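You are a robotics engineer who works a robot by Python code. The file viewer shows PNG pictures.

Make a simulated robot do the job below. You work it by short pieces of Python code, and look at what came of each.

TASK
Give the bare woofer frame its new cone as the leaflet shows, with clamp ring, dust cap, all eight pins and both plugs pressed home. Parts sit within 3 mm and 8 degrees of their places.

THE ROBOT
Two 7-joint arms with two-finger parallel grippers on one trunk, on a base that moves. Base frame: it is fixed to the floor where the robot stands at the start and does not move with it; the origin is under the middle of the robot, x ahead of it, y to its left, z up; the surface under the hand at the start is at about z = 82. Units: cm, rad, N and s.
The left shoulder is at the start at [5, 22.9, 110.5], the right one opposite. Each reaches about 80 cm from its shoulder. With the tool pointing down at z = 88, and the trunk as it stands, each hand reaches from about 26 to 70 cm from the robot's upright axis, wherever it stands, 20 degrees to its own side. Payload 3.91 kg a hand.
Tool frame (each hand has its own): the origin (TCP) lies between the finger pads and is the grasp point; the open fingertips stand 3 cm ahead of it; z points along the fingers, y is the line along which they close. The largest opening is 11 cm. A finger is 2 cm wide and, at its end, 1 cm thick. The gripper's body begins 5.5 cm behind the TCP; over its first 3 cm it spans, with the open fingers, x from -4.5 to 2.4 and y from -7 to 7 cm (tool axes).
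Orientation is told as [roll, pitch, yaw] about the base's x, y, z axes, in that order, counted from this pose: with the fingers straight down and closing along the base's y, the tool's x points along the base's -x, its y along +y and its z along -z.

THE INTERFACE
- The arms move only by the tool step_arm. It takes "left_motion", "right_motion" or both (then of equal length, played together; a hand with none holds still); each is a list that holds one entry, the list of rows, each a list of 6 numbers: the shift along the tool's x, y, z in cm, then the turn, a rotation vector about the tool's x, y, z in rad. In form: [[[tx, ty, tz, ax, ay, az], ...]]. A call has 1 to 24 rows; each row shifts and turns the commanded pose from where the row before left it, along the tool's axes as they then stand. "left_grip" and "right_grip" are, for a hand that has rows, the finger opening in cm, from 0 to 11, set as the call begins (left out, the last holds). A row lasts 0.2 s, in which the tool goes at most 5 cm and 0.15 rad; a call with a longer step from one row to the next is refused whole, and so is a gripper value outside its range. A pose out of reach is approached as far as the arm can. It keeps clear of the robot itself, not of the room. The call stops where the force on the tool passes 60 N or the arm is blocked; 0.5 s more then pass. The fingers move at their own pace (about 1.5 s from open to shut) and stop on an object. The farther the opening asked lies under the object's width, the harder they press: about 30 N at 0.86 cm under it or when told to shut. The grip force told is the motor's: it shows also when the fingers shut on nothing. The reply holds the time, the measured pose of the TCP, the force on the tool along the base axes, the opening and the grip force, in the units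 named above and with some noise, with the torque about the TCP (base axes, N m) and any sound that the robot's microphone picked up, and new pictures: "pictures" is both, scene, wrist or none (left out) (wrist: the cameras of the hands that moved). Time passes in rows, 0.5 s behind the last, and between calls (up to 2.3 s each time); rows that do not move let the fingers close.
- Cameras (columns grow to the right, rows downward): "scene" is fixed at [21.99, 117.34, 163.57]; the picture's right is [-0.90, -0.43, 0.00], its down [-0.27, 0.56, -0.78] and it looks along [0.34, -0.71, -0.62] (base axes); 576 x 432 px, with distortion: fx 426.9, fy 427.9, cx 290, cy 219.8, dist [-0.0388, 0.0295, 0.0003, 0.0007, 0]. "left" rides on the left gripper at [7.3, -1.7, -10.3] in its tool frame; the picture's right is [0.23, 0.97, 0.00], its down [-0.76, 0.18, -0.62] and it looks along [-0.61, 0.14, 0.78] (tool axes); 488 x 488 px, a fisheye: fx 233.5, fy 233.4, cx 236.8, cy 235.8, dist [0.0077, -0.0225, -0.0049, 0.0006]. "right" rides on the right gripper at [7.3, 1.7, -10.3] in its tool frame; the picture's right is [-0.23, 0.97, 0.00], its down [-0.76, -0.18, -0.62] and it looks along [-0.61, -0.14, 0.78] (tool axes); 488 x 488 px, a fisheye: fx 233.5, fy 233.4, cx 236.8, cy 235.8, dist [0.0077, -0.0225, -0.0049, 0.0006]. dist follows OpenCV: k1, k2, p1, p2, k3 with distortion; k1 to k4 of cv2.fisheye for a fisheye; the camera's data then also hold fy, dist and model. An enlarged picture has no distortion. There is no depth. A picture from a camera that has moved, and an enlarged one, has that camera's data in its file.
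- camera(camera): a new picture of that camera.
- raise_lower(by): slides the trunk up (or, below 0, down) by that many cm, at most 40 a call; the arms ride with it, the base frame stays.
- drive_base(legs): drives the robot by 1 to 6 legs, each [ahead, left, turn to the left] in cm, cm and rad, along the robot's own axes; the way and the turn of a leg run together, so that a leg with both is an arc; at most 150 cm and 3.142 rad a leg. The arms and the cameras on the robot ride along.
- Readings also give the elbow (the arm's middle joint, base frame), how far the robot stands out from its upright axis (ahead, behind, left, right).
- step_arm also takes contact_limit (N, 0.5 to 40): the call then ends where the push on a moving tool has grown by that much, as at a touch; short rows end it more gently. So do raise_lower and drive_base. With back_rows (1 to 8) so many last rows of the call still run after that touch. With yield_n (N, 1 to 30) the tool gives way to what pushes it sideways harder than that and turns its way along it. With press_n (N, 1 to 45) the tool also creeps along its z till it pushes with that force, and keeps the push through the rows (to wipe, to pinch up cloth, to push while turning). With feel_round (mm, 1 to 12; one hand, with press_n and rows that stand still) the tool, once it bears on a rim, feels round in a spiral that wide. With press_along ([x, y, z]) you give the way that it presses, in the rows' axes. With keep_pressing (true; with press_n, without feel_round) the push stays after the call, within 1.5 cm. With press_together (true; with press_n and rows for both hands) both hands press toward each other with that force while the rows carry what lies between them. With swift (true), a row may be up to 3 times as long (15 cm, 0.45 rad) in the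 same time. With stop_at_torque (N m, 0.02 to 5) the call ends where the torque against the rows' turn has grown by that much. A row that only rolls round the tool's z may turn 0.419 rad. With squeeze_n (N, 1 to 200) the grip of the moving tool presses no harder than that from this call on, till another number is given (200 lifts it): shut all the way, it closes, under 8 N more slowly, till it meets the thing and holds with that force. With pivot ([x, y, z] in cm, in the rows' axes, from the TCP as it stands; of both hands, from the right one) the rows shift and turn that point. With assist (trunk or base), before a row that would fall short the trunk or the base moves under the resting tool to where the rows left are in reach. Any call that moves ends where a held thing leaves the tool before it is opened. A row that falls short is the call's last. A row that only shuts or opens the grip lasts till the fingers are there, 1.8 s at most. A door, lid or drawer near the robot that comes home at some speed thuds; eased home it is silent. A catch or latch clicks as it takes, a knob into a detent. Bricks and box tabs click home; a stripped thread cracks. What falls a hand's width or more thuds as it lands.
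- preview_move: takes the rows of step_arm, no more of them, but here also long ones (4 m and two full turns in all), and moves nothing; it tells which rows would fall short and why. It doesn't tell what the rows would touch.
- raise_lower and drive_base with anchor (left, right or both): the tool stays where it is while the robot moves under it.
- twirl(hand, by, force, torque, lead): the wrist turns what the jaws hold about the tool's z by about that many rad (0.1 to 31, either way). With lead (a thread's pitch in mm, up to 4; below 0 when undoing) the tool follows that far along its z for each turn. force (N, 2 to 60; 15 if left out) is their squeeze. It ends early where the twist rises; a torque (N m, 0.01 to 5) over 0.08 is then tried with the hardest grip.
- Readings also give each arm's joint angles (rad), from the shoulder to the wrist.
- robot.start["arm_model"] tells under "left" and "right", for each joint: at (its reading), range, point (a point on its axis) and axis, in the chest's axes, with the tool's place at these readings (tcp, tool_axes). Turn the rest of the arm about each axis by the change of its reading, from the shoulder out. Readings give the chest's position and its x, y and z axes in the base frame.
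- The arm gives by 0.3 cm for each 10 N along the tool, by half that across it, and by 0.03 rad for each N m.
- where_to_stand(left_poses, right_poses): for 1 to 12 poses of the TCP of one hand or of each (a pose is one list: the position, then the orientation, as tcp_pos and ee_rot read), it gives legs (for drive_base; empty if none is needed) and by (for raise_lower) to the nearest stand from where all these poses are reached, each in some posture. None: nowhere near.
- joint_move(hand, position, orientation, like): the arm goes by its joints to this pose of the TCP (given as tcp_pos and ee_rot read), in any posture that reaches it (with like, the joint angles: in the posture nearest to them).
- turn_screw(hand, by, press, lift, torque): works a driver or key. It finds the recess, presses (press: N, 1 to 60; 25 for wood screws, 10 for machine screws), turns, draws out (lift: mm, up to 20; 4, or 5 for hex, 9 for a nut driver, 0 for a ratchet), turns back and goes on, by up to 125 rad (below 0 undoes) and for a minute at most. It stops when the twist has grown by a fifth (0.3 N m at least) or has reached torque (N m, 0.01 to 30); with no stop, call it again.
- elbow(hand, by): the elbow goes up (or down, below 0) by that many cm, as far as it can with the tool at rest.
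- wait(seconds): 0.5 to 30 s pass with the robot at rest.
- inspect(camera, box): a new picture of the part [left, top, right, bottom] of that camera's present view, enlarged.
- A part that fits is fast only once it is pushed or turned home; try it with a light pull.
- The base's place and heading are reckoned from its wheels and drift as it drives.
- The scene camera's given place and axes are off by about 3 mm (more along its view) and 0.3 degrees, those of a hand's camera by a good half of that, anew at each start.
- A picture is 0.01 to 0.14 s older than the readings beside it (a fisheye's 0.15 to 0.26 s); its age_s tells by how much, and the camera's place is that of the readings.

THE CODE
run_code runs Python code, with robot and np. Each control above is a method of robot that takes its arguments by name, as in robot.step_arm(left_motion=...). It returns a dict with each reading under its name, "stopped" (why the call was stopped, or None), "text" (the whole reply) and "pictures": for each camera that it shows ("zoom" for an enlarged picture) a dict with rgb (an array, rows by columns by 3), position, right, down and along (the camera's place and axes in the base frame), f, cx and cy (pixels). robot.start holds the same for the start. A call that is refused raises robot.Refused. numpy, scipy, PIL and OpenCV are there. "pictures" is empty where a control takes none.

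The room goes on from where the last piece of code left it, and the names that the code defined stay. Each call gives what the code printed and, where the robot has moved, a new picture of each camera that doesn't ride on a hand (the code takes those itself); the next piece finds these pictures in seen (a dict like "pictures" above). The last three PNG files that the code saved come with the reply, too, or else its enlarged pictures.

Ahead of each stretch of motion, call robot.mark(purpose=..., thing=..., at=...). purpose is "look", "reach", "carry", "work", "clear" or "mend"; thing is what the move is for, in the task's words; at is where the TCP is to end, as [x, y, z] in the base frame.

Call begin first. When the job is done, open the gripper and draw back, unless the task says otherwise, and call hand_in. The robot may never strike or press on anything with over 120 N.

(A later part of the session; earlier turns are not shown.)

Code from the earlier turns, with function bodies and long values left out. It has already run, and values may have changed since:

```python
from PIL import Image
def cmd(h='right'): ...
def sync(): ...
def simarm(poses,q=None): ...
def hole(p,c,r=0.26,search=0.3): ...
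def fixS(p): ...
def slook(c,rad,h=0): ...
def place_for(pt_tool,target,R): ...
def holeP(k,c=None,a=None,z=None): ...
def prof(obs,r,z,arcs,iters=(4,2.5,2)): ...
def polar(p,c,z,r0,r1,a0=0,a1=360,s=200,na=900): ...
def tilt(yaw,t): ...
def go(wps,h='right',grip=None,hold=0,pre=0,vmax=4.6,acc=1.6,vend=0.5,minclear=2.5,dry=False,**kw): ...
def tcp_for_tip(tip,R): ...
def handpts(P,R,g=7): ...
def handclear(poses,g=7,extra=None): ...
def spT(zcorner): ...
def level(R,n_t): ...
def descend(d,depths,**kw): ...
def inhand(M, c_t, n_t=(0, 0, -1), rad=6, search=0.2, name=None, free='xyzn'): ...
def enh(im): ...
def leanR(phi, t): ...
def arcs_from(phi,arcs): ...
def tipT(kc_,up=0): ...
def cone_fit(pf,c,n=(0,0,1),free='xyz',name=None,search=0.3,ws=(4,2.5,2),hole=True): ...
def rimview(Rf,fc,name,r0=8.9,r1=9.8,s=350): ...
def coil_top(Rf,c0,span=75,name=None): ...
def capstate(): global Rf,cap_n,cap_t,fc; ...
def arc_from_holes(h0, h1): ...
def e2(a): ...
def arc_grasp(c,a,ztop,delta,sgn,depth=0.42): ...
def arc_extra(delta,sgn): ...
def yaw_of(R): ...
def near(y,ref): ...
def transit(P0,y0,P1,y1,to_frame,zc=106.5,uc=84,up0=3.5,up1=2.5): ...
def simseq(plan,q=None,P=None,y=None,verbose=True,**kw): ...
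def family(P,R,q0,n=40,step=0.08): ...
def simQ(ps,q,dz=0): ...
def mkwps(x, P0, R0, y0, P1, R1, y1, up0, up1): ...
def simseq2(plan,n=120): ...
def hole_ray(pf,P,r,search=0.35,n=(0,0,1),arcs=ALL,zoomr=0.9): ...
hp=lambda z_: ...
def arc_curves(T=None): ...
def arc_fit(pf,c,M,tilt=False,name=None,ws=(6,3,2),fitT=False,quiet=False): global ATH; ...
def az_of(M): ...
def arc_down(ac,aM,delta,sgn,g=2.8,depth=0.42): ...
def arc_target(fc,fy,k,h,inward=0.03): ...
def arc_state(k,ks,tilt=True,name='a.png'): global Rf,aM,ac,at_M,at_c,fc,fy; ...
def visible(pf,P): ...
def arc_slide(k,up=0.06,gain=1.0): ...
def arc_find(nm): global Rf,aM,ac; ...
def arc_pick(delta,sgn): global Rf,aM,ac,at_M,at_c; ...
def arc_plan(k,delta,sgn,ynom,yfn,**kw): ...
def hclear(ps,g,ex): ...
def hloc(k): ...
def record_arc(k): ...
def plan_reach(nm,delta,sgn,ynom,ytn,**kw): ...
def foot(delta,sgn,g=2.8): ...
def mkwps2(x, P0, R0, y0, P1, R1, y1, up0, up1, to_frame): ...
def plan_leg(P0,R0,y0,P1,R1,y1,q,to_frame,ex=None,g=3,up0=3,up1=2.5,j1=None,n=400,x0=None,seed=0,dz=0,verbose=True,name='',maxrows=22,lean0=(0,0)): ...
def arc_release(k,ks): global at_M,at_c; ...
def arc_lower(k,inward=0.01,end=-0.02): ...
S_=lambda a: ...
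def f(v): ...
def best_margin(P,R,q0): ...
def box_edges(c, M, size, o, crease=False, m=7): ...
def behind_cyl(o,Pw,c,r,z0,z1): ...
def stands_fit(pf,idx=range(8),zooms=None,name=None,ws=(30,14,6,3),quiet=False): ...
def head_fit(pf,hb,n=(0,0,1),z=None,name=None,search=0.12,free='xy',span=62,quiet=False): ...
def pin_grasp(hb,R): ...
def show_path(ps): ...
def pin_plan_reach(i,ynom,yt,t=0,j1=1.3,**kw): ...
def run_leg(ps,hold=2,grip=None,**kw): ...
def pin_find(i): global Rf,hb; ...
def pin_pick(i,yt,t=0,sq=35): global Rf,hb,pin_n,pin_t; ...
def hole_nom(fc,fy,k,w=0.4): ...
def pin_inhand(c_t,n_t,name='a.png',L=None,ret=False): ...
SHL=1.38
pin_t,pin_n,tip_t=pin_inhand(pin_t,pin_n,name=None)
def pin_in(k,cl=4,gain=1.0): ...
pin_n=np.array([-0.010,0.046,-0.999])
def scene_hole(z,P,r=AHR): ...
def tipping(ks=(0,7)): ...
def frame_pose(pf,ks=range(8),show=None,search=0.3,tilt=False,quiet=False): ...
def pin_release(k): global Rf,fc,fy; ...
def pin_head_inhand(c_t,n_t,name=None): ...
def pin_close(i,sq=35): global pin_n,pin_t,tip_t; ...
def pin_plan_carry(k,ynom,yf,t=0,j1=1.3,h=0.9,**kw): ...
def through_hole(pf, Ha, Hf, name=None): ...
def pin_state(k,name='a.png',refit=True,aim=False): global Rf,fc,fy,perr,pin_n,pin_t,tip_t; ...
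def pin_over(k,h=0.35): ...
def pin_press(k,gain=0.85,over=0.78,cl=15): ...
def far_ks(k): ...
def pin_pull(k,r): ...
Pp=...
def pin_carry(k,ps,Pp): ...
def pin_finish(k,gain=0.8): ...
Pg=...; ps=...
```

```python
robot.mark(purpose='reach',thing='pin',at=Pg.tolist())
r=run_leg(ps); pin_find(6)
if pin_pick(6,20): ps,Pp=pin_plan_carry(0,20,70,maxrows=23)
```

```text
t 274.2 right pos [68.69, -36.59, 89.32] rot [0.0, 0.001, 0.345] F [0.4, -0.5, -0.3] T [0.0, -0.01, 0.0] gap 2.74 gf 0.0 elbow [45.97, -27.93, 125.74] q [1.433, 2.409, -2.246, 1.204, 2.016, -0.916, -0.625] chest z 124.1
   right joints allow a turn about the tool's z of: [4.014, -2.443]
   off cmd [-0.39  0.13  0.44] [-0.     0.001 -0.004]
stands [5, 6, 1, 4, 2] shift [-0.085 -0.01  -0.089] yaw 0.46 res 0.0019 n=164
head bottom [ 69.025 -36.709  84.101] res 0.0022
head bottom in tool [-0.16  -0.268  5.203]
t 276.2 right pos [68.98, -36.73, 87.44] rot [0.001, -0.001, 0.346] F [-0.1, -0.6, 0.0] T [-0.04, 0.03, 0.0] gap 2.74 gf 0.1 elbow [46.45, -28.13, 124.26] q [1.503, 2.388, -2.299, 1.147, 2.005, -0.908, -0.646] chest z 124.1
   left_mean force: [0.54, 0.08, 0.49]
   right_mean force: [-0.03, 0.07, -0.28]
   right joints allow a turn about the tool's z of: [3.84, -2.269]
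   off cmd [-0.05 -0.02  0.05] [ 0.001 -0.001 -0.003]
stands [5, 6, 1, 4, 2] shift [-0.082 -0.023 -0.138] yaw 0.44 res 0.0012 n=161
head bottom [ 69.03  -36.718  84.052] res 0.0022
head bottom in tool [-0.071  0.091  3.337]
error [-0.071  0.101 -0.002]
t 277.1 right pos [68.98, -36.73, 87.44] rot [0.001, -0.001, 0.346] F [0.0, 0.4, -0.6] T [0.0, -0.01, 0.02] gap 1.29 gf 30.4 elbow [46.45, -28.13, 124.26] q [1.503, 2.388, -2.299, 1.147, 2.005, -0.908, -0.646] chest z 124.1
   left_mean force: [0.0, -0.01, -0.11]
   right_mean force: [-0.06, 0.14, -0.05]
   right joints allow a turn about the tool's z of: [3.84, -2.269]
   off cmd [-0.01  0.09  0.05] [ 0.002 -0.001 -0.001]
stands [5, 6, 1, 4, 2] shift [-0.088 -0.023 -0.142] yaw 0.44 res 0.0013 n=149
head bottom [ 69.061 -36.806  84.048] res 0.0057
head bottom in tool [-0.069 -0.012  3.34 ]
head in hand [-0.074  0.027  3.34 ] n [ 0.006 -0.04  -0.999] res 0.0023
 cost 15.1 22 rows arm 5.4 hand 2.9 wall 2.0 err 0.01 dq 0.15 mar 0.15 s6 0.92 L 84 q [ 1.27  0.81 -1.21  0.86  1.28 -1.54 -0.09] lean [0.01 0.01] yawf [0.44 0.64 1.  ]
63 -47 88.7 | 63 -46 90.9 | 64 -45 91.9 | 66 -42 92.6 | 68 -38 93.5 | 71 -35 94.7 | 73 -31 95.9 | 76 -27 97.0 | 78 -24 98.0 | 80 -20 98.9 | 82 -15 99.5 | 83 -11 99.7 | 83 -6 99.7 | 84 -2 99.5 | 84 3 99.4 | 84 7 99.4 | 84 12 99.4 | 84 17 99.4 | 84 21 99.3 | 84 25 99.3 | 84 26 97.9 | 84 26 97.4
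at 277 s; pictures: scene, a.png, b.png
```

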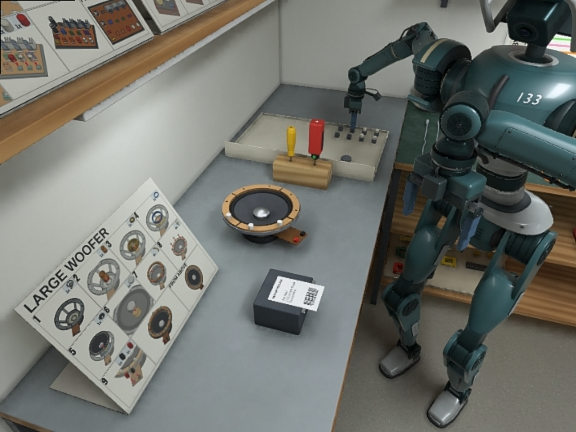

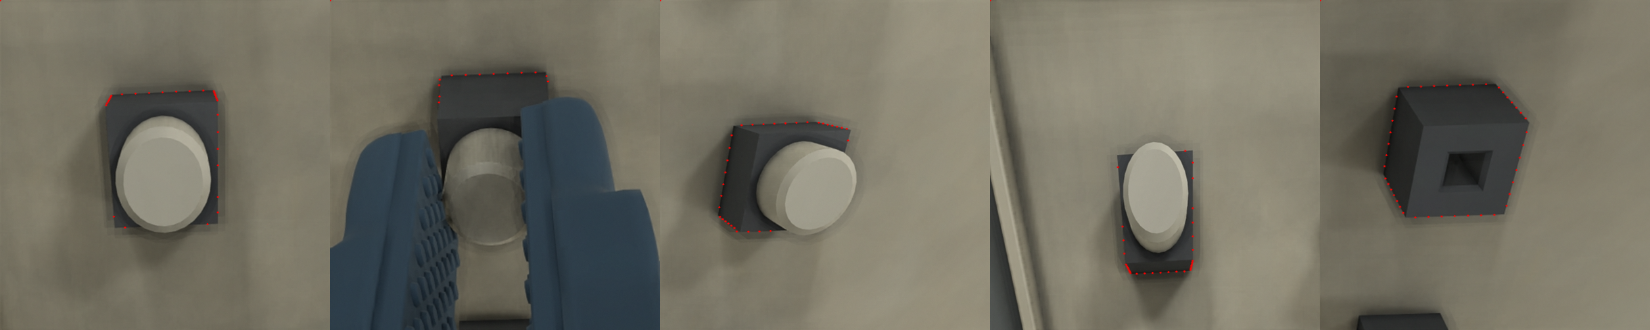

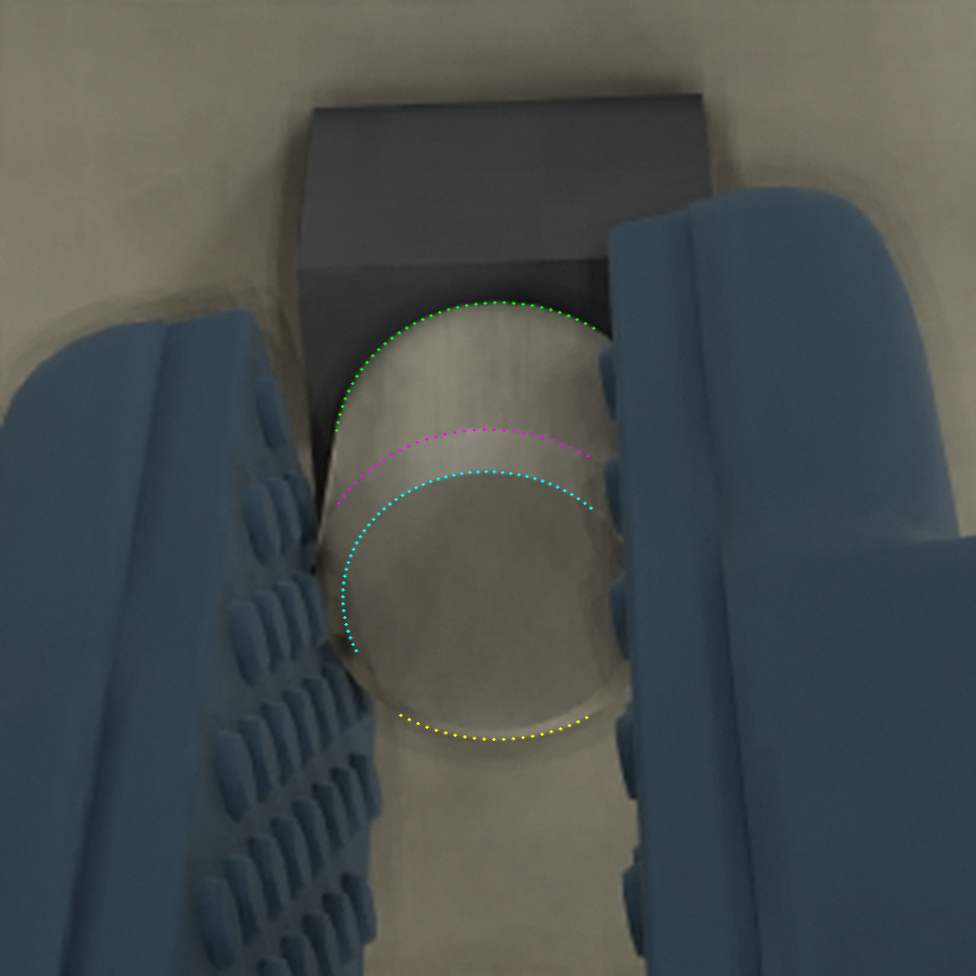

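```python
pin_carry(0,ps,Pp)
```

```text
t 281.9 right pos [79.84, 37.75, 97.36] rot [-0.037, 0.002, 1.226] F [0.3, 0.9, -0.8] T [0.03, 0.0, 0.01] gap 1.28 gf 30.0 elbow [64.53, 12.01, 117.99] q [1.276, 0.805, -1.241, 0.848, 1.307, -1.522, -0.093] chest z 124.3
   left_mean force: [0.02, -0.13, -0.32]
   right_mean force: [-0.05, 0.19, -0.36]
   right joints allow a turn about the tool's z of: [3.142, -2.793]
   off cmd [ 0.05 -0.04 -0.06] [0.005 0.002 0.004]
frame from [1, 2, 7] [70.138 35.151 -0.029] yaw -7.19  res 0.0147
head [-0.061  0.025  3.34 ] n [-0.013 -0.038 -0.999] res 0.0020 | tip [-0.047  0.071  4.719] res 0.0008 n from tip [-0.011 -0.035 -0.999]
frame hole seen rel arc hole [-0.025 -0.005] rel model [-0.002  0.01 ] n 24 res 0.0023
arc hole rel frame hole [0.025 0.005] aim [0.006 0.011 0.   ]
tip rel aim [-0.058 -0.001  0.899] axis [0.001 0.012 1.   ] head over arc 2.278
at 282 s; pictures: scene, c.png, a.png, b.png
```

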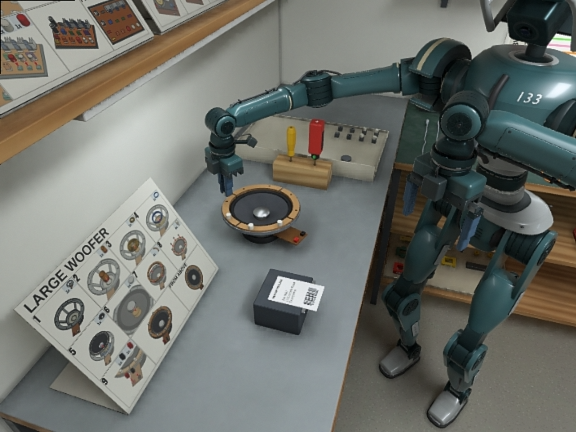

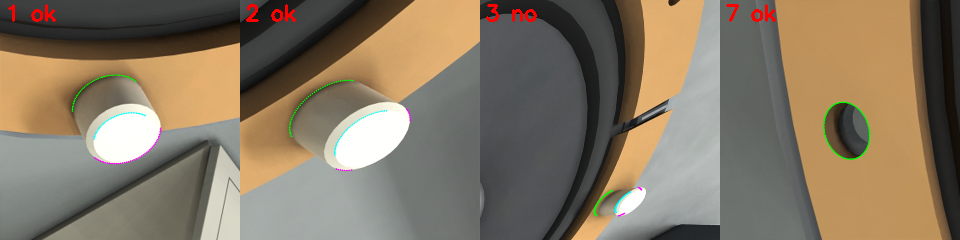

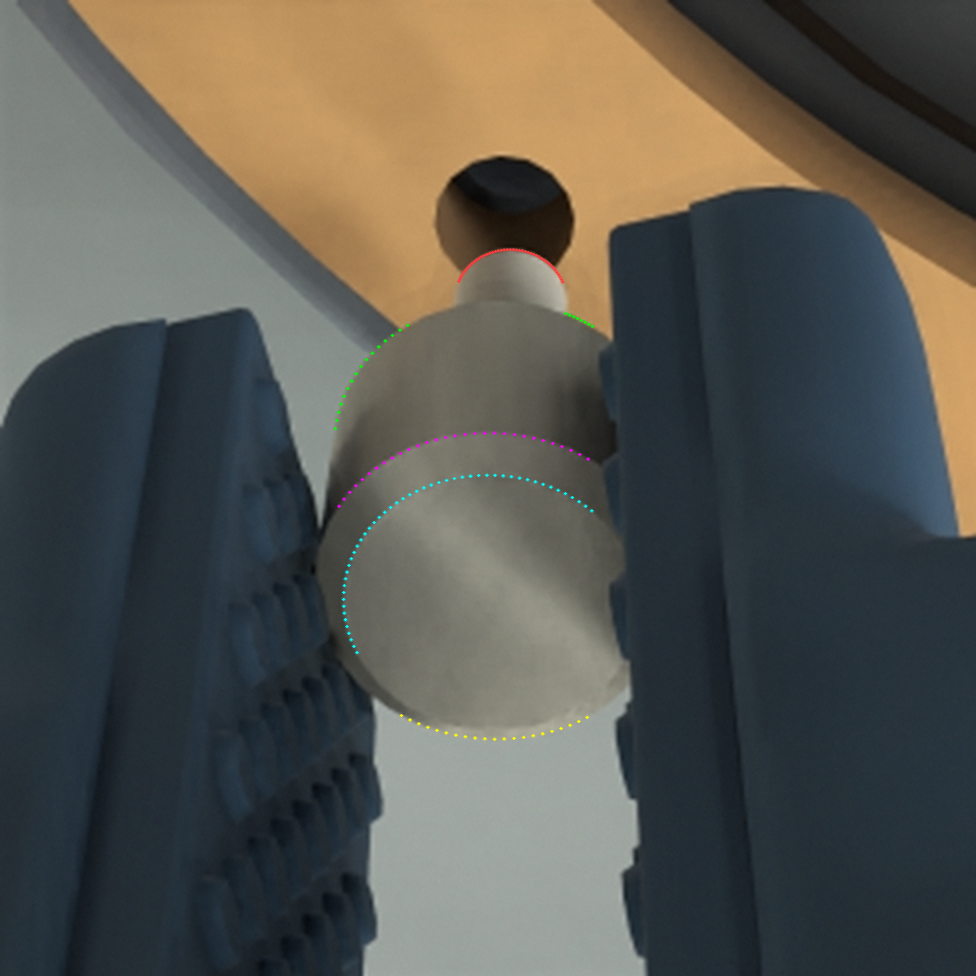

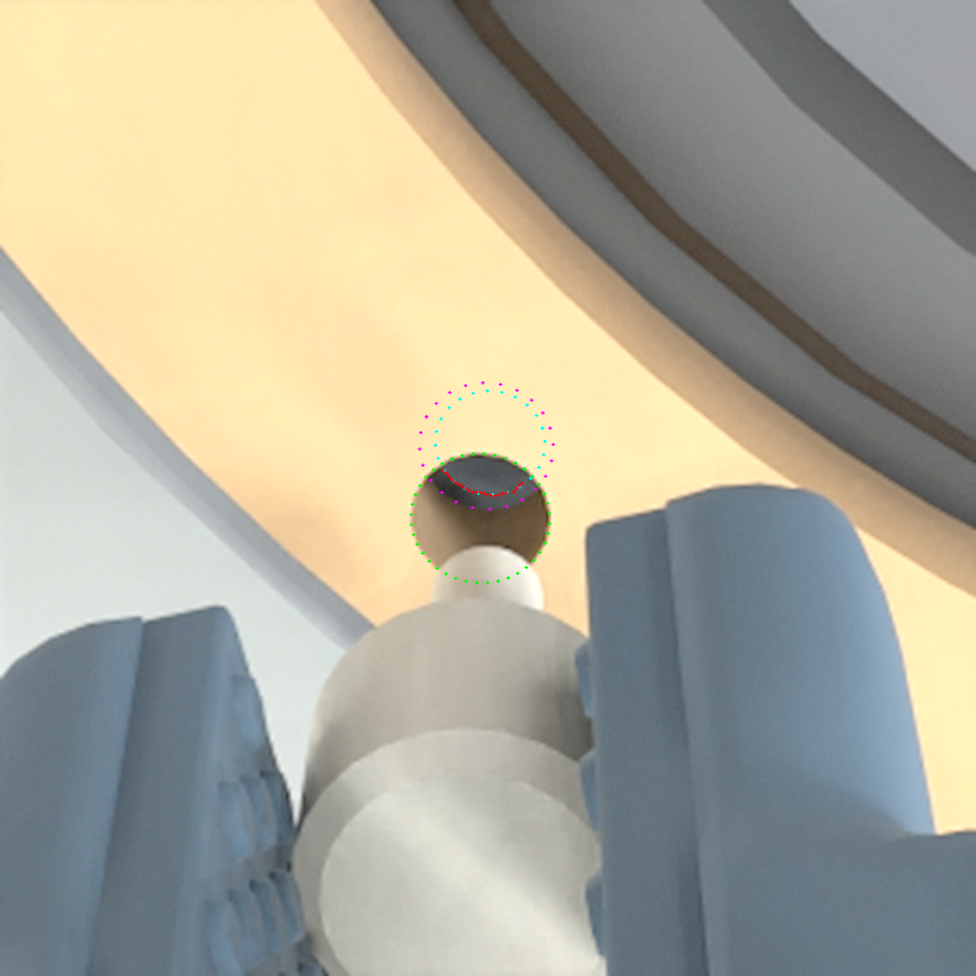

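```python
if pin_finish(0,0.85): ps,Pg=pin_plan_reach(1,70,35,j1=1.22)
```

```text
t 285.3 right pos [79.78, 37.48, 95.03] rot [-0.04, -0.002, 1.224] F [2.8, -0.6, 12.3] T [-0.05, -0.04, 0.0] gap 1.28 gf 30.1 elbow [64.22, 11.99, 117.45] q [1.25, 0.791, -1.278, 0.815, 1.326, -1.456, -0.103] chest z 124.5
   left_mean force: [-0.12, 0.26, -0.02]
   right_mean force: [1.57, -0.47, 12.98]
   right joints allow a turn about the tool's z of: [3.142, -2.793]
   heard: snap
   off cmd [ 0.02 -0.34  0.7 ] [ 0.001 -0.003 -0.   ]
frame from [1, 2, 3, 7] [70.295 35.147  0.002] yaw -7.18  res 0.0063
tip rel aim [-0.026 -0.021 -1.405] axis [-0.005  0.007  1.   ] head over arc -0.025
t 286.6 right pos [79.79, 37.49, 95.04] rot [-0.037, 0.0, 1.225] F [1.2, 1.7, -3.3] T [0.08, -0.06, -0.01] gap 1.28 gf 29.7 elbow [64.49, 12.05, 117.93] q [1.25, 0.794, -1.276, 0.826, 1.326, -1.461, -0.099] chest z 124.4
   left_mean force: [-0.22, -0.15, 0.13]
   right_mean force: [1.74, 2.12, -3.07]
   right joints allow a turn about the tool's z of: [3.142, -2.793]
   off cmd [-0.07 -0.29 -1.04] [-0.004  0.007  0.002]
frame from [2, 3, 7] [70.157 35.137  0.111] yaw -7.26  res 0.0096
tip rel aim [-0.028 -0.023 -1.419] axis [-0.001  0.01   1.   ] head over arc -0.040
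HOLDS [1.74, 2.12, -3.07] -0.014
t 288.0 right pos [79.73, 37.45, 95.04] rot [-0.036, 0.004, 1.224] F [-0.2, 1.0, -0.6] T [0.0, 0.02, -0.03] gap 2.74 gf 0.1 elbow [63.86, 12.18, 117.67] q [1.25, 0.792, -1.274, 0.822, 1.326, -1.464, -0.101] chest z 124.4
   left_mean force: [0.14, -0.19, 0.11]
   right_mean force: [0.11, 0.33, -0.28]
   right joints allow a turn about the tool's z of: [3.142, -2.793]
   off cmd [-0.02 -0.31 -0.17] [-0.005  0.005  0.   ]
frame from [2, 3, 7] [70.231 35.216 -0.052] yaw -7.13  res 0.0090
head rel nominal (z assumed) [-0.036 -0.013  0.   ]
 cost 15.9 22 rows arm 5.4 hand 2.8 wall 2.0 err 0.01 dq 0.12 mar 0.13 s6 0.57 L 84 q [ 1.12  2.4  -2.35  1.58  2.18 -0.57 -0.8 ] lean [0.04 0.06] yawf [0.08 0.68 0.97]
84 26 96.3 | 85 25 98.0 | 86 21 97.8 | 87 16 97.6 | 87 12 97.3 | 88 8 97.1 | 88 3 96.8 | 88 -1 96.4 | 88 -6 96.0 | 87 -10 95.6 | 86 -14 95.1 | 84 -18 94.7 | 81 -21 94.2 | 78 -25 93.8 | 75 -28 93.5 | 71 -30 93.3 | 68 -33 93.1 | 64 -36 92.8 | 61 -38 92.3 | 58 -40 91.3 | 58 -40 89.4 | 58 -40 88.9
at 288 s; pictures: scene, c.png, a.png, b.png
```

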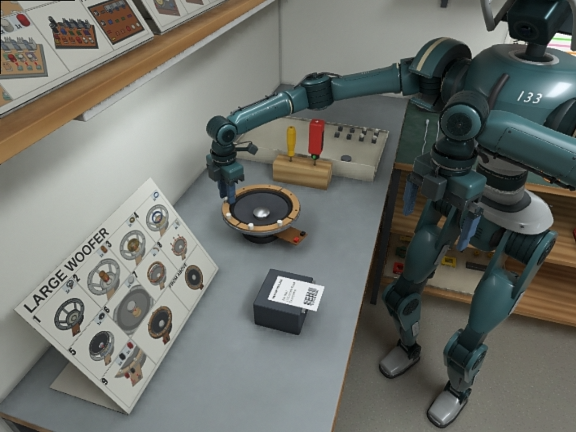

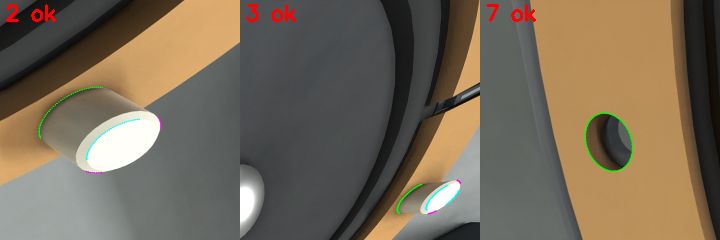

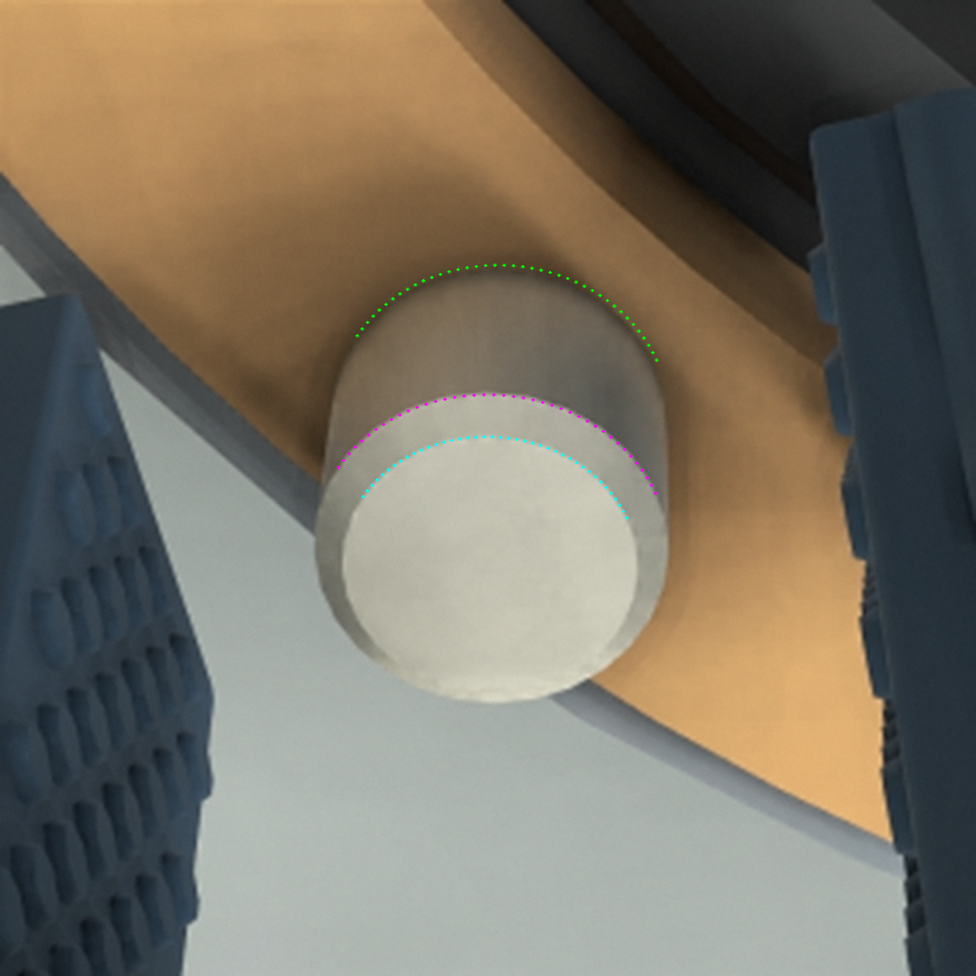

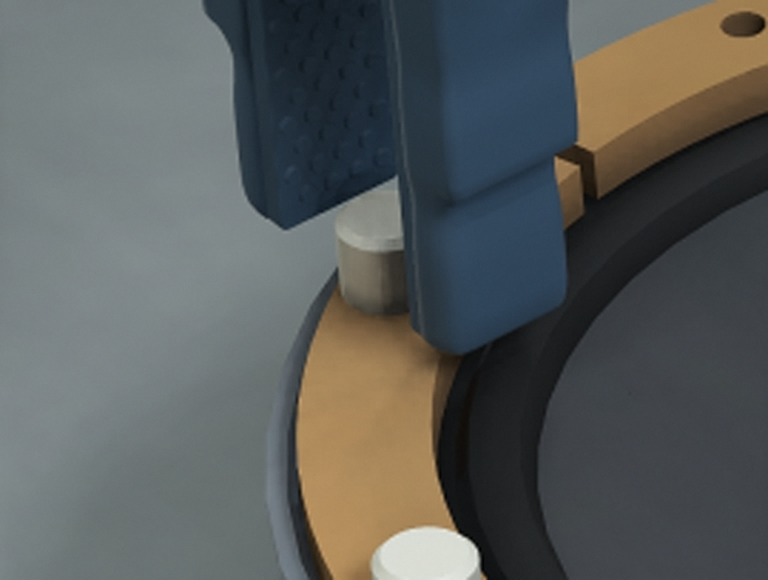

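```python
robot.mark(purpose='reach',thing='pin',at=Pg.tolist())
r=run_leg(ps); pin_find(1)
if pin_pick(1,35): ps,Pp=pin_plan_carry(4,35,115,maxrows=23,j1=1.25)
```

```text
t 292.9 right pos [62.98, -31.58, 89.53] rot [-0.003, 0.003, 0.608] F [-0.3, -0.1, -0.4] T [0.01, -0.01, -0.04] gap 2.74 gf 0.0 elbow [45.65, -27.2, 132.81] q [1.133, 2.433, -2.321, 1.602, 2.122, -0.592, -0.764] chest z 124.5
   left_mean force: [0.14, -0.16, -0.13]
   right_mean force: [0.01, -0.28, -0.06]
   right joints allow a turn about the tool's z of: [4.189, -2.269]
   off cmd [-0.27 -0.06  0.65] [-0.004  0.001 -0.003]
stands [0, 1, 4, 5, 2] shift [-0.022 -0.032 -0.188] yaw 0.44 res 0.0015 n=136
head bottom [ 63.227 -31.578  84.002] res 0.0022
head bottom in tool [-0.227 -0.193  5.486]
t 294.5 right pos [63.41, -31.63, 87.48] rot [-0.005, 0.003, 0.608] F [-0.2, -0.2, -0.2] T [-0.01, 0.02, -0.02] gap 2.74 gf 0.1 elbow [46.74, -27.14, 130.76] q [1.199, 2.391, -2.384, 1.55, 2.11, -0.572, -0.759] chest z 124.5
   left_mean force: [0.06, -0.43, 0.06]
   right_mean force: [0.51, 0.02, -0.07]
   right joints allow a turn about the tool's z of: [4.189, -2.269]
   off cmd [ 0.18 -0.05  0.19] [-0.006 -0.    -0.003]
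stands [0, 1, 4, 5, 2] shift [ 0.076  0.091 -0.005] yaw 0.42 res 0.0013 n=132
head bottom [ 63.322 -31.456  84.185] res 0.0018
head bottom in tool [0.07  0.07  3.248]
error [0.218 0.025 0.142]
t 295.3 right pos [63.41, -31.63, 87.48] rot [-0.003, 0.003, 0.608] F [-0.3, 0.5, -0.6] T [0.01, 0.0, 0.02] gap 1.27 gf 30.1 elbow [46.68, -26.86, 131.16] q [1.199, 2.391, -2.384, 1.548, 2.112, -0.572, -0.759] chest z 124.5
   left_mean force: [-0.19, -0.31, -0.03]
   right_mean force: [-0.17, 0.2, -0.42]
   right joints allow a turn about the tool's z of: [4.189, -2.269]
   off cmd [-0.   -0.18  0.05] [ 0.002  0.002 -0.001]
stands [0, 1, 4, 5, 6] shift [0.075 0.093 0.037] yaw 0.44 res 0.0018 n=135
head bottom [ 63.381 -31.513  84.227] res 0.0036
head bottom in tool [ 0.053 -0.012  3.206]
head in hand [0.036 0.021 3.206] n [ 0.015 -0.034 -0.999] res 0.0017
 cost 17.2 23 rows arm 5.2 hand 2.8 wall 2.6 err 0.01 dq 0.14 mar 0.13 s6 0.59 L 89 q [ 1.2   1.08 -1.37  1.84  1.34 -1.5  -0.14] lean [0.11 0.13] yawf [0.11 0.38 0.83]
58 -40 88.7 | 59 -40 90.8 | 62 -38 90.9 | 66 -36 90.9 | 70 -34 91.0 | 74 -31 91.0 | 77 -28 91.2 | 80 -25 92.4 | 83 -22 94.4 | 84 -18 96.2 | 84 -14 97.5 | 84 -10 98.7 | 83 -6 99.7 | 82 -1 100.3 | 81 3 100.4 | 79 7 100.4 | 76 10 100.3 | 73 14 100.2 | 70 17 100.1 | 67 20 99.8 | 65 23 99.4 | 64 23 97.8 | 64 23 97.3
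at 295 s; pictures: scene, a.png, b.png
```

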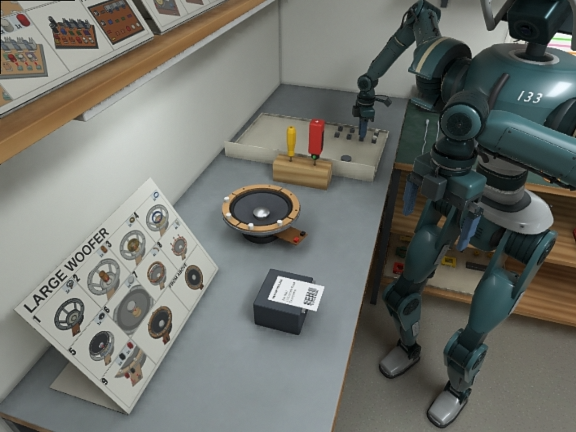

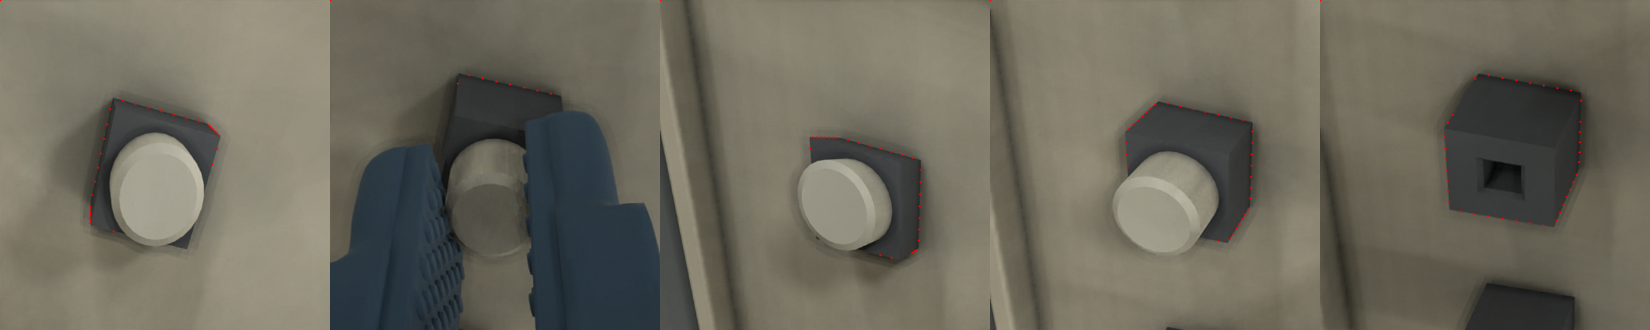

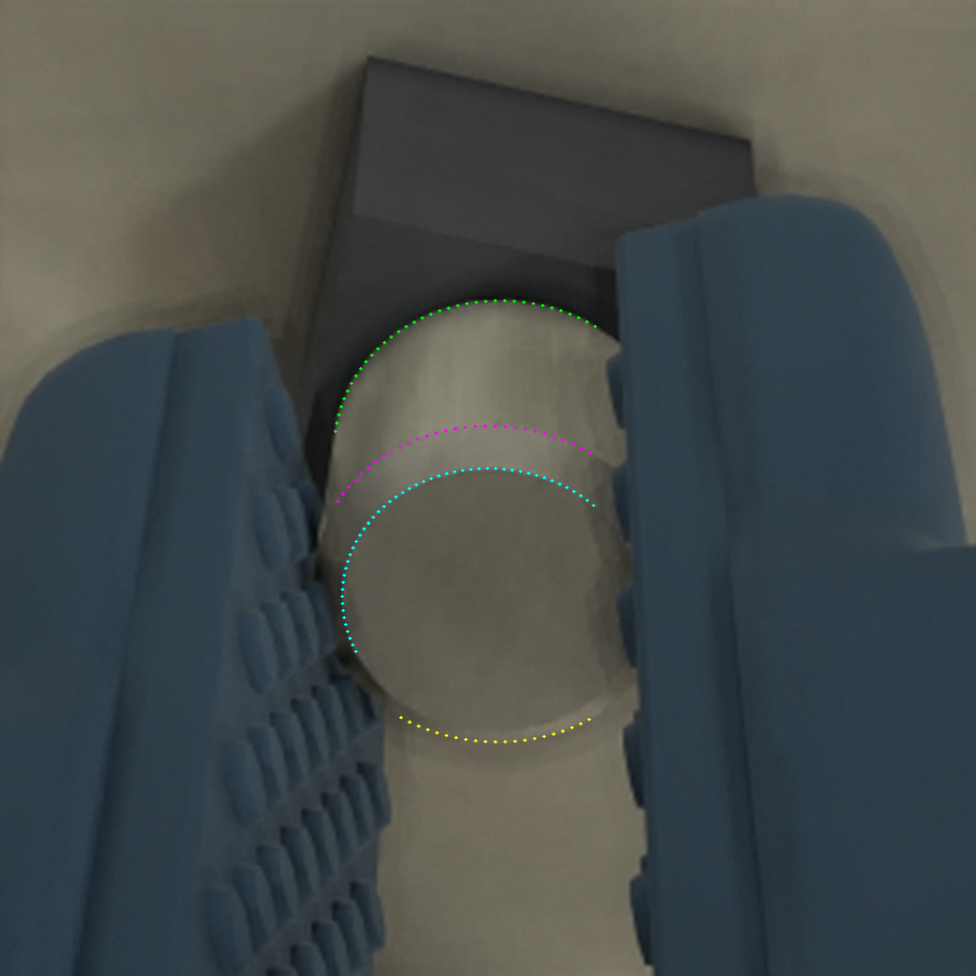

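```python
pin_carry(4,ps,Pp); print(simarm([cmd()])[1])
```

```text
t 300.4 right pos [60.3, 32.36, 97.51] rot [-0.029, 0.009, 2.003] F [0.4, 0.0, -0.4] T [-0.02, 0.02, 0.01] gap 1.27 gf 29.8 elbow [66.59, 3.18, 118.94] q [1.185, 1.089, -1.346, 1.854, 1.339, -1.511, -0.138] chest z 124.3
   right joints allow a turn about the tool's z of: [3.142, -2.793]
   off cmd [ 0.   -0.17  0.23] [ 0.003  0.007 -0.004]
frame from [0, 1, 5, 6, 7] [70.115 35.115  0.043] yaw -7.16  res 0.0192
head [0.056 0.015 3.206] n [-0.007 -0.026 -1.   ] res 0.0018 | tip [0.061 0.042 4.586] res 0.0018 n from tip [-0.005 -0.021 -1.   ]
frame hole seen rel arc hole [0.043 0.045] rel model [0.013 0.001] n 23 res 0.0011
arc hole rel frame hole [-0.043 -0.045] aim [ 0.001 -0.013  0.   ]
tip rel aim [-0.071 -0.076  1.115] axis [-0.015  0.007  1.   ] head over arc 2.494
t 301.8 right pos [60.44, 32.41, 96.74] rot [-0.021, -0.002, 2.005] F [0.5, 0.0, 0.8] T [-0.01, 0.01, 0.01] gap 1.27 gf 30.2 elbow [66.42, 2.98, 118.88] q [1.204, 1.094, -1.388, 1.841, 1.351, -1.473, -0.148] chest z 124.3
   left_mean force: [0.08, 0.3, -0.22]
   right_mean force: [-0.16, 0.03, -0.34]
   right joints allow a turn about the tool's z of: [3.142, -2.793]
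   off cmd [ 0.13 -0.03 -0.04] [-0.003 -0.001  0.   ]
frame from [0, 1, 5, 6, 7] [70.295 35.245  0.043] yaw -7.25  res 0.0208
head [0.057 0.015 3.206] n [-0.008 -0.026 -1.   ] res 0.0016 | tip [0.062 0.042 4.586] res 0.0006 n from tip [-0.005 -0.021 -1.   ]
tip rel aim [ 0.045 -0.068  0.362] axis [-0.004  0.002  1.   ] head over arc 1.742
5.158330812898393
at 302 s; pictures: scene, b.png, c.png, a.png
```

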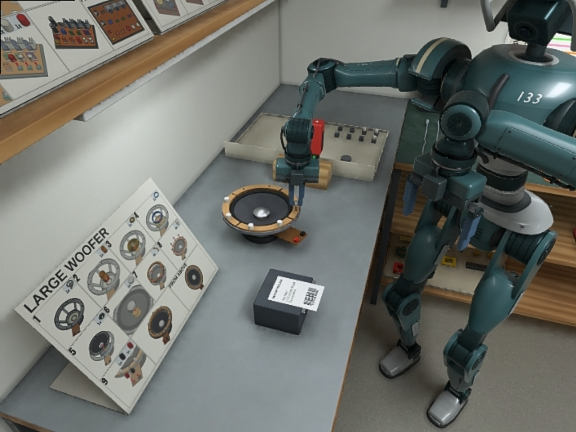

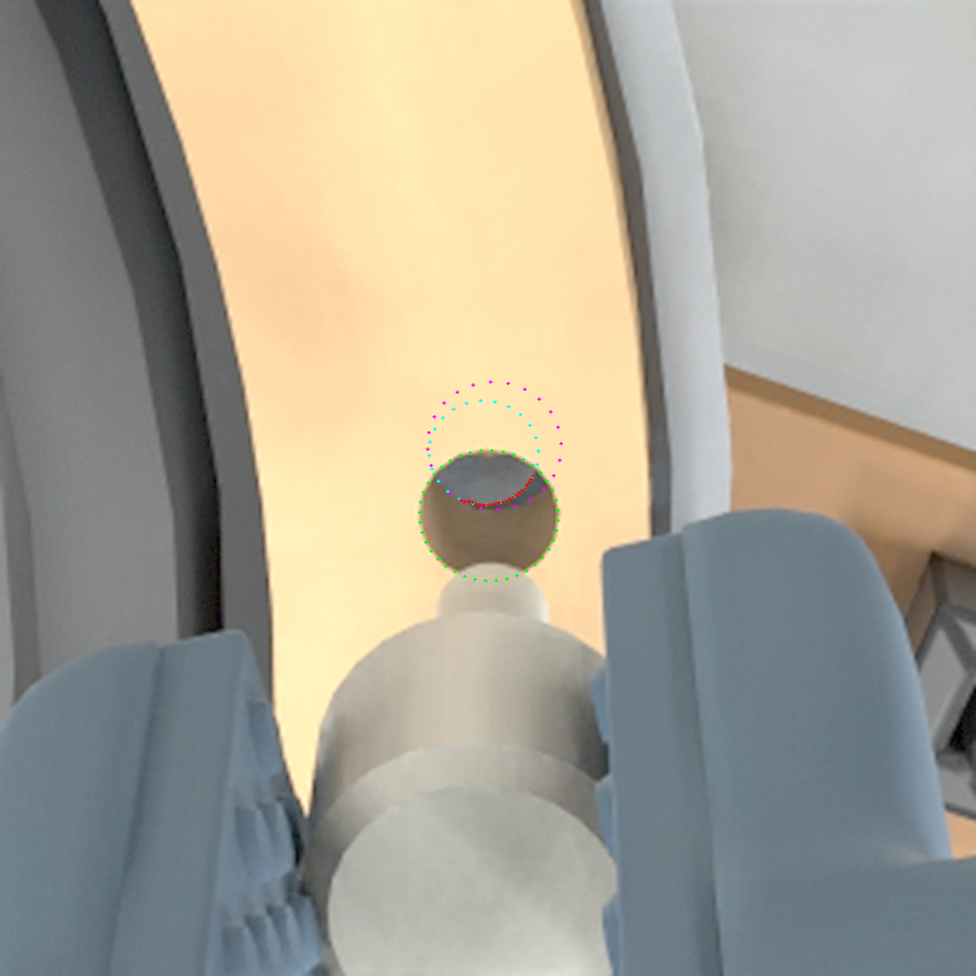

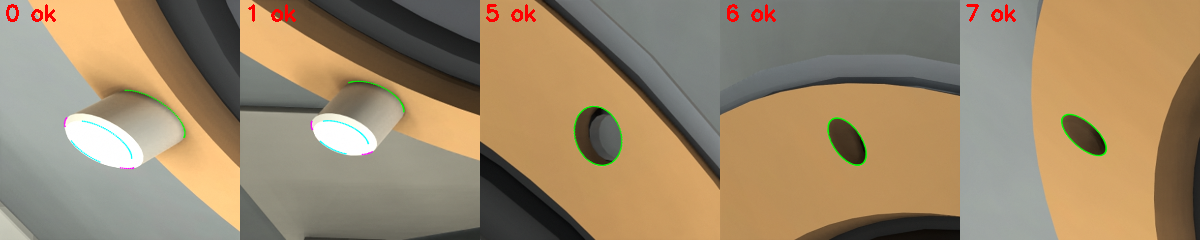

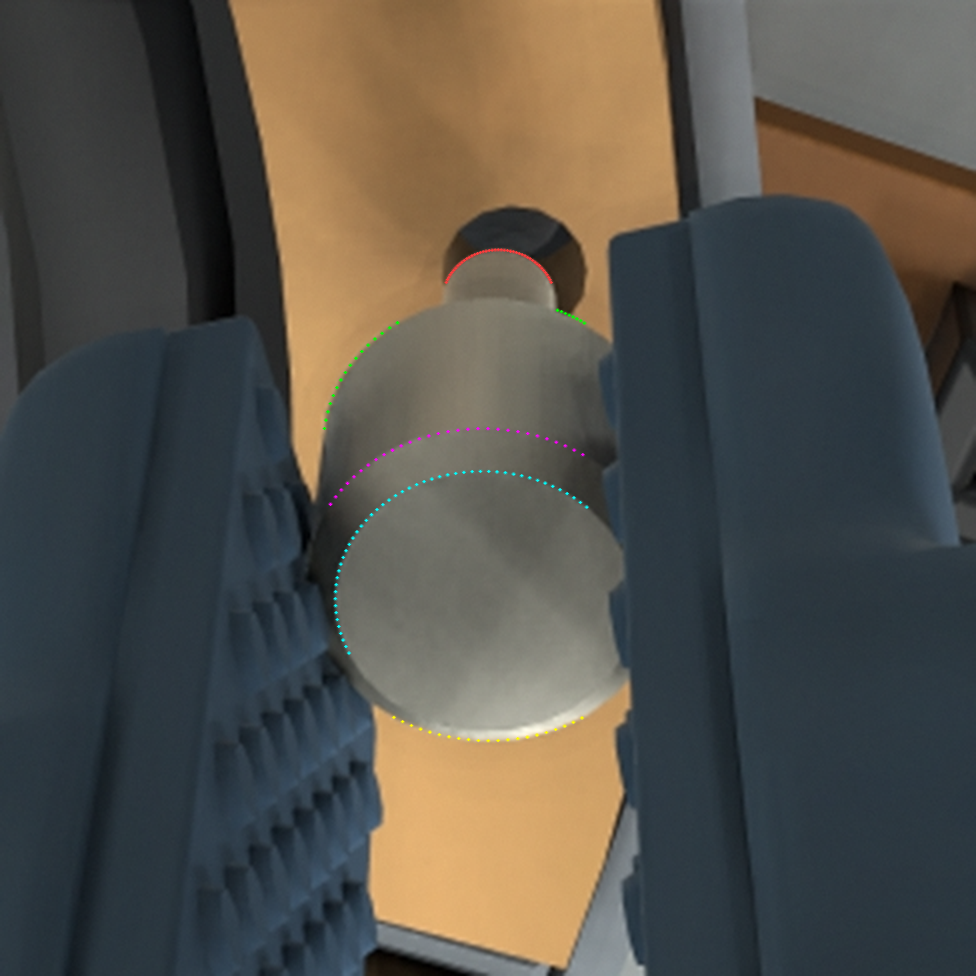

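```python
if pin_finish(4,0.85): ps,Pg=pin_plan_reach(5,115,45,t=-0.08,j1=1.33,maxrows=23)
```

```text
t 304.8 right pos [60.44, 32.42, 94.85] rot [-0.028, -0.001, 1.999] F [3.0, -1.3, 15.0] T [-0.07, -0.12, 0.01] gap 1.27 gf 30.3 elbow [66.38, 3.26, 118.24] q [1.168, 1.08, -1.398, 1.824, 1.312, -1.435, -0.143] chest z 124.4
   left_mean force: [-0.02, 0.04, 0.47]
   right_mean force: [2.86, -1.18, 14.12]
   right joints allow a turn about the tool's z of: [3.142, -2.793]
   heard: snap
   off cmd [-0.04 -0.17  0.58] [ 0.002 -0.004 -0.004]
frame from [0, 5, 6, 7] [70.116 35.06  -0.006] yaw -7.06  res 0.0088
tip rel aim [ 0.008  0.061 -1.444] axis [-0.01  -0.002  1.   ] head over arc -0.064
t 306.1 right pos [60.46, 32.43, 94.86] rot [-0.025, -0.002, 2.002] F [2.8, 2.8, -5.8] T [0.13, -0.1, -0.01] gap 1.27 gf 29.7 elbow [66.36, 3.08, 118.45] q [1.168, 1.084, -1.396, 1.829, 1.316, -1.438, -0.143] chest z 124.3
   left_mean force: [-0.26, 0.08, -0.08]
   right_mean force: [3.11, 3.52, -6.45]
   right joints allow a turn about the tool's z of: [3.142, -2.793]
   off cmd [ 0.18  0.01 -1.1 ] [-0.003  0.005 -0.002]
frame from [0, 5, 6, 7] [70.153 35.078 -0.061] yaw -7.25  res 0.0072
tip rel aim [ 0.004  0.056 -1.427] axis [-0.006 -0.     1.   ] head over arc -0.047
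HOLDS [3.11, 3.52, -6.45] 0.017
t 307.9 right pos [60.45, 32.43, 94.86] rot [-0.027, -0.003, 2.003] F [0.1, 0.1, 0.3] T [-0.03, -0.01, -0.02] gap 2.75 gf 0.0 elbow [66.36, 3.08, 118.45] q [1.166, 1.082, -1.396, 1.827, 1.314, -1.436, -0.143] chest z 124.3
   left_mean force: [0.09, 0.02, -0.06]
   right_mean force: [0.01, 0.18, 0.07]
   right joints allow a turn about the tool's z of: [3.142, -2.793]
   off cmd [ 0.12 -0.05 -0.04] [0.001 0.    0.001]
frame from [0, 5, 6, 7] [70.061 34.975 -0.038] yaw -7.21  res 0.0067
head rel nominal (z assumed) [-0.005  0.028  0.   ]
 cost 17.2 23 rows arm 4.9 hand 2.8 wall 3.0 err 0.01 dq 0.15 mar 0.14 s6 0.78 L 90 q [ 1.29  2.41 -2.35  1.33  2.09 -0.78 -1.05] lean [0.05 0.19] yawf [0.55 0.65 0.94]
64 23 96.2 | 64 23 98.1 | 66 21 98.6 | 69 17 98.8 | 72 13 99.0 | 75 10 99.1 | 77 6 99.1 | 80 2 99.1 | 82 -2 99.1 | 84 -6 98.8 | 84 -11 98.4 | 83 -15 97.7 | 81 -19 96.9 | 78 -23 95.9 | 76 -26 95.0 | 73 -30 94.1 | 70 -34 93.3 | 67 -37 92.8 | 64 -40 92.5 | 61 -44 92.1 | 58 -46 91.3 | 58 -46 89.4 | 58 -46 88.9
at 308 s; pictures: scene, c.png, a.png, b.png
```

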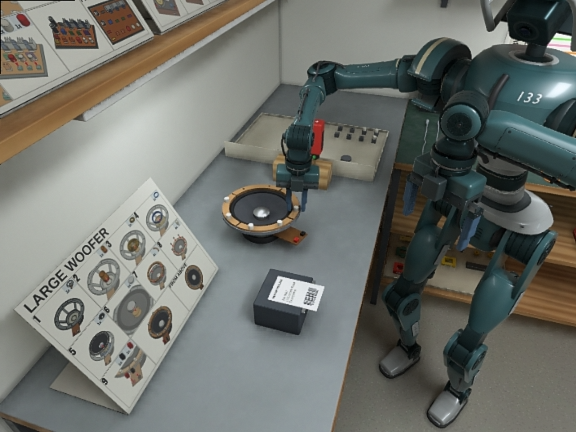

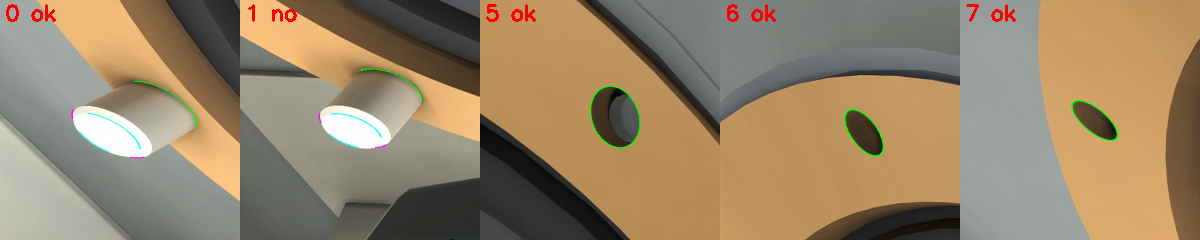

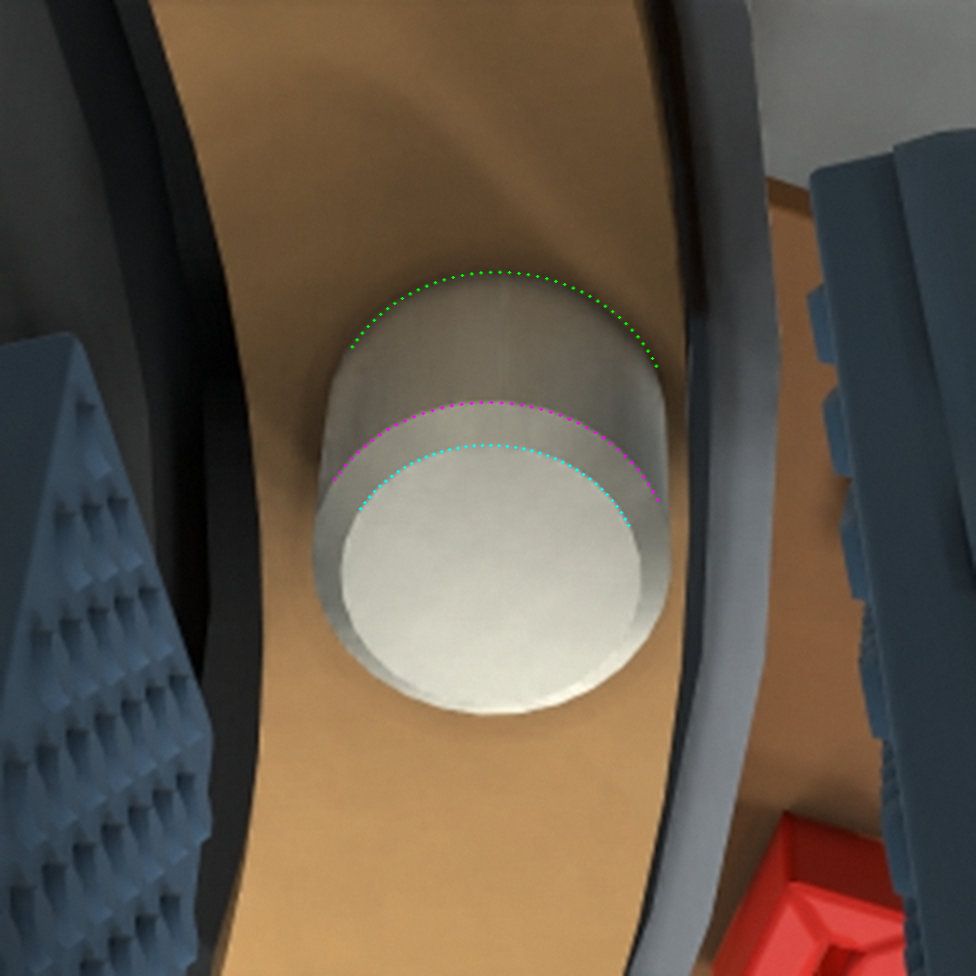

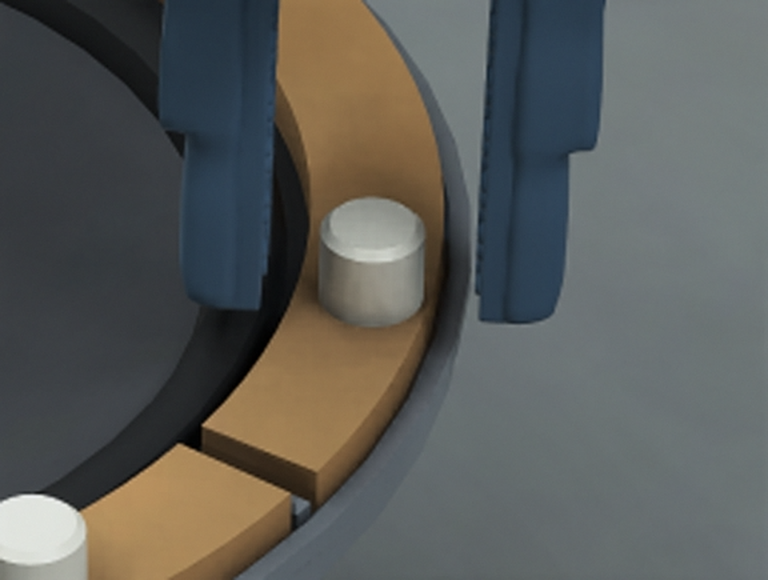

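```python
robot.mark(purpose='reach',thing='pin',at=Pg.tolist())
r=run_leg(ps); pin_find(5)
if pin_pick(5,45,t=-0.08): ps,Pp=pin_plan_carry(5,45,150,t=-0.08,maxrows=23,j1=1.25)
```

```text
t 312.9 right pos [64.42, -37.35, 89.41] rot [0.0, 0.088, 0.793] F [0.3, -1.2, 0.1] T [0.01, -0.01, 0.02] gap 2.75 gf 0.0 elbow [45.38, -27.98, 128.51] q [1.299, 2.436, -2.306, 1.34, 2.025, -0.827, -1.023] chest z 124.1
   right joints allow a turn about the tool's z of: [4.363, -1.92]
   off cmd [ 0.12 -0.06  0.54] [-0.006  0.006  0.008]
stands [4, 5, 0, 1] shift [ 0.094 -0.17  -0.053] yaw 0.49 res 0.0013 n=115
head bottom [ 64.294 -37.658  84.137] res 0.0018
head bottom in tool [-0.105  0.009  5.413]
t 314.9 right pos [64.46, -37.49, 87.41] rot [0.005, 0.08, 0.783] F [-0.1, -0.9, -0.6] T [0.02, -0.01, -0.01] gap 2.75 gf 0.0 elbow [45.79, -28.0, 127.26] q [1.377, 2.419, -2.361, 1.288, 2.018, -0.815, -1.031] chest z 124.1
   left_mean force: [-0.09, 0.06, -0.11]
   right_mean force: [0.21, -0.1, -0.06]
   right joints allow a turn about the tool's z of: [4.189, -1.92]
   off cmd [-0.    0.   -0.01] [ 0.004  0.004 -0.003]
stands [4, 5, 0, 1] shift [ 0.081 -0.    -0.053] yaw 0.47 res 0.0013 n=111
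head bottom [ 64.274 -37.494  84.137] res 0.0017
head bottom in tool [0.141 0.095 3.224]
error [ 0.269 -0.035 -0.057]
t 315.7 right pos [64.46, -37.54, 87.41] rot [0.006, 0.08, 0.786] F [-0.6, 0.2, -0.7] T [0.03, 0.04, -0.01] gap 1.26 gf 30.2 elbow [45.79, -28.0, 127.26] q [1.379, 2.419, -2.361, 1.285, 2.019, -0.819, -1.035] chest z 124.1
   left_mean force: [-0.06, -0.44, 0.13]
   right_mean force: [-0.36, 0.26, -0.14]
   right joints allow a turn about the tool's z of: [4.189, -1.92]
   off cmd [-0.16 -0.24  0.07] [-0.001  0.005  0.002]
stands [4, 5, 0, 1] shift [ 0.123 -0.047 -0.036] yaw 0.51 res 0.0013 n=114
head bottom [ 64.411 -37.57   84.154] res 0.0038
head bottom in tool [ 0.071 -0.03   3.2  ]
head in hand [0.087 0.009 3.2  ] n [ 0.063 -0.027 -0.998] res 0.0017
 cost 16.1 23 rows arm 7.9 hand 2.9 wall 2.3 err 0.00 dq 0.12 mar 0.11 s6 0.83 L 84 q [ 1.19  1.3  -1.38  1.92  1.34 -1.45 -0.87] lean [0.04 0.08] yawf [0.35 0.74 0.75]
58 -46 88.6 | 58 -46 90.6 | 60 -45 90.7 | 62 -43 90.7 | 66 -40 90.7 | 68 -37 90.8 | 71 -34 91.0 | 73 -30 91.7 | 75 -27 92.9 | 78 -23 94.4 | 80 -19 96.0 | 81 -16 97.5 | 83 -12 99.0 | 84 -7 100.2 | 83 -3 101.0 | 81 1 101.4 | 79 5 101.3 | 76 8 101.1 | 73 11 100.8 | 70 15 100.2 | 68 17 99.3 | 68 17 97.8 | 68 17 97.3
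at 316 s; pictures: scene, a.png, b.png
```

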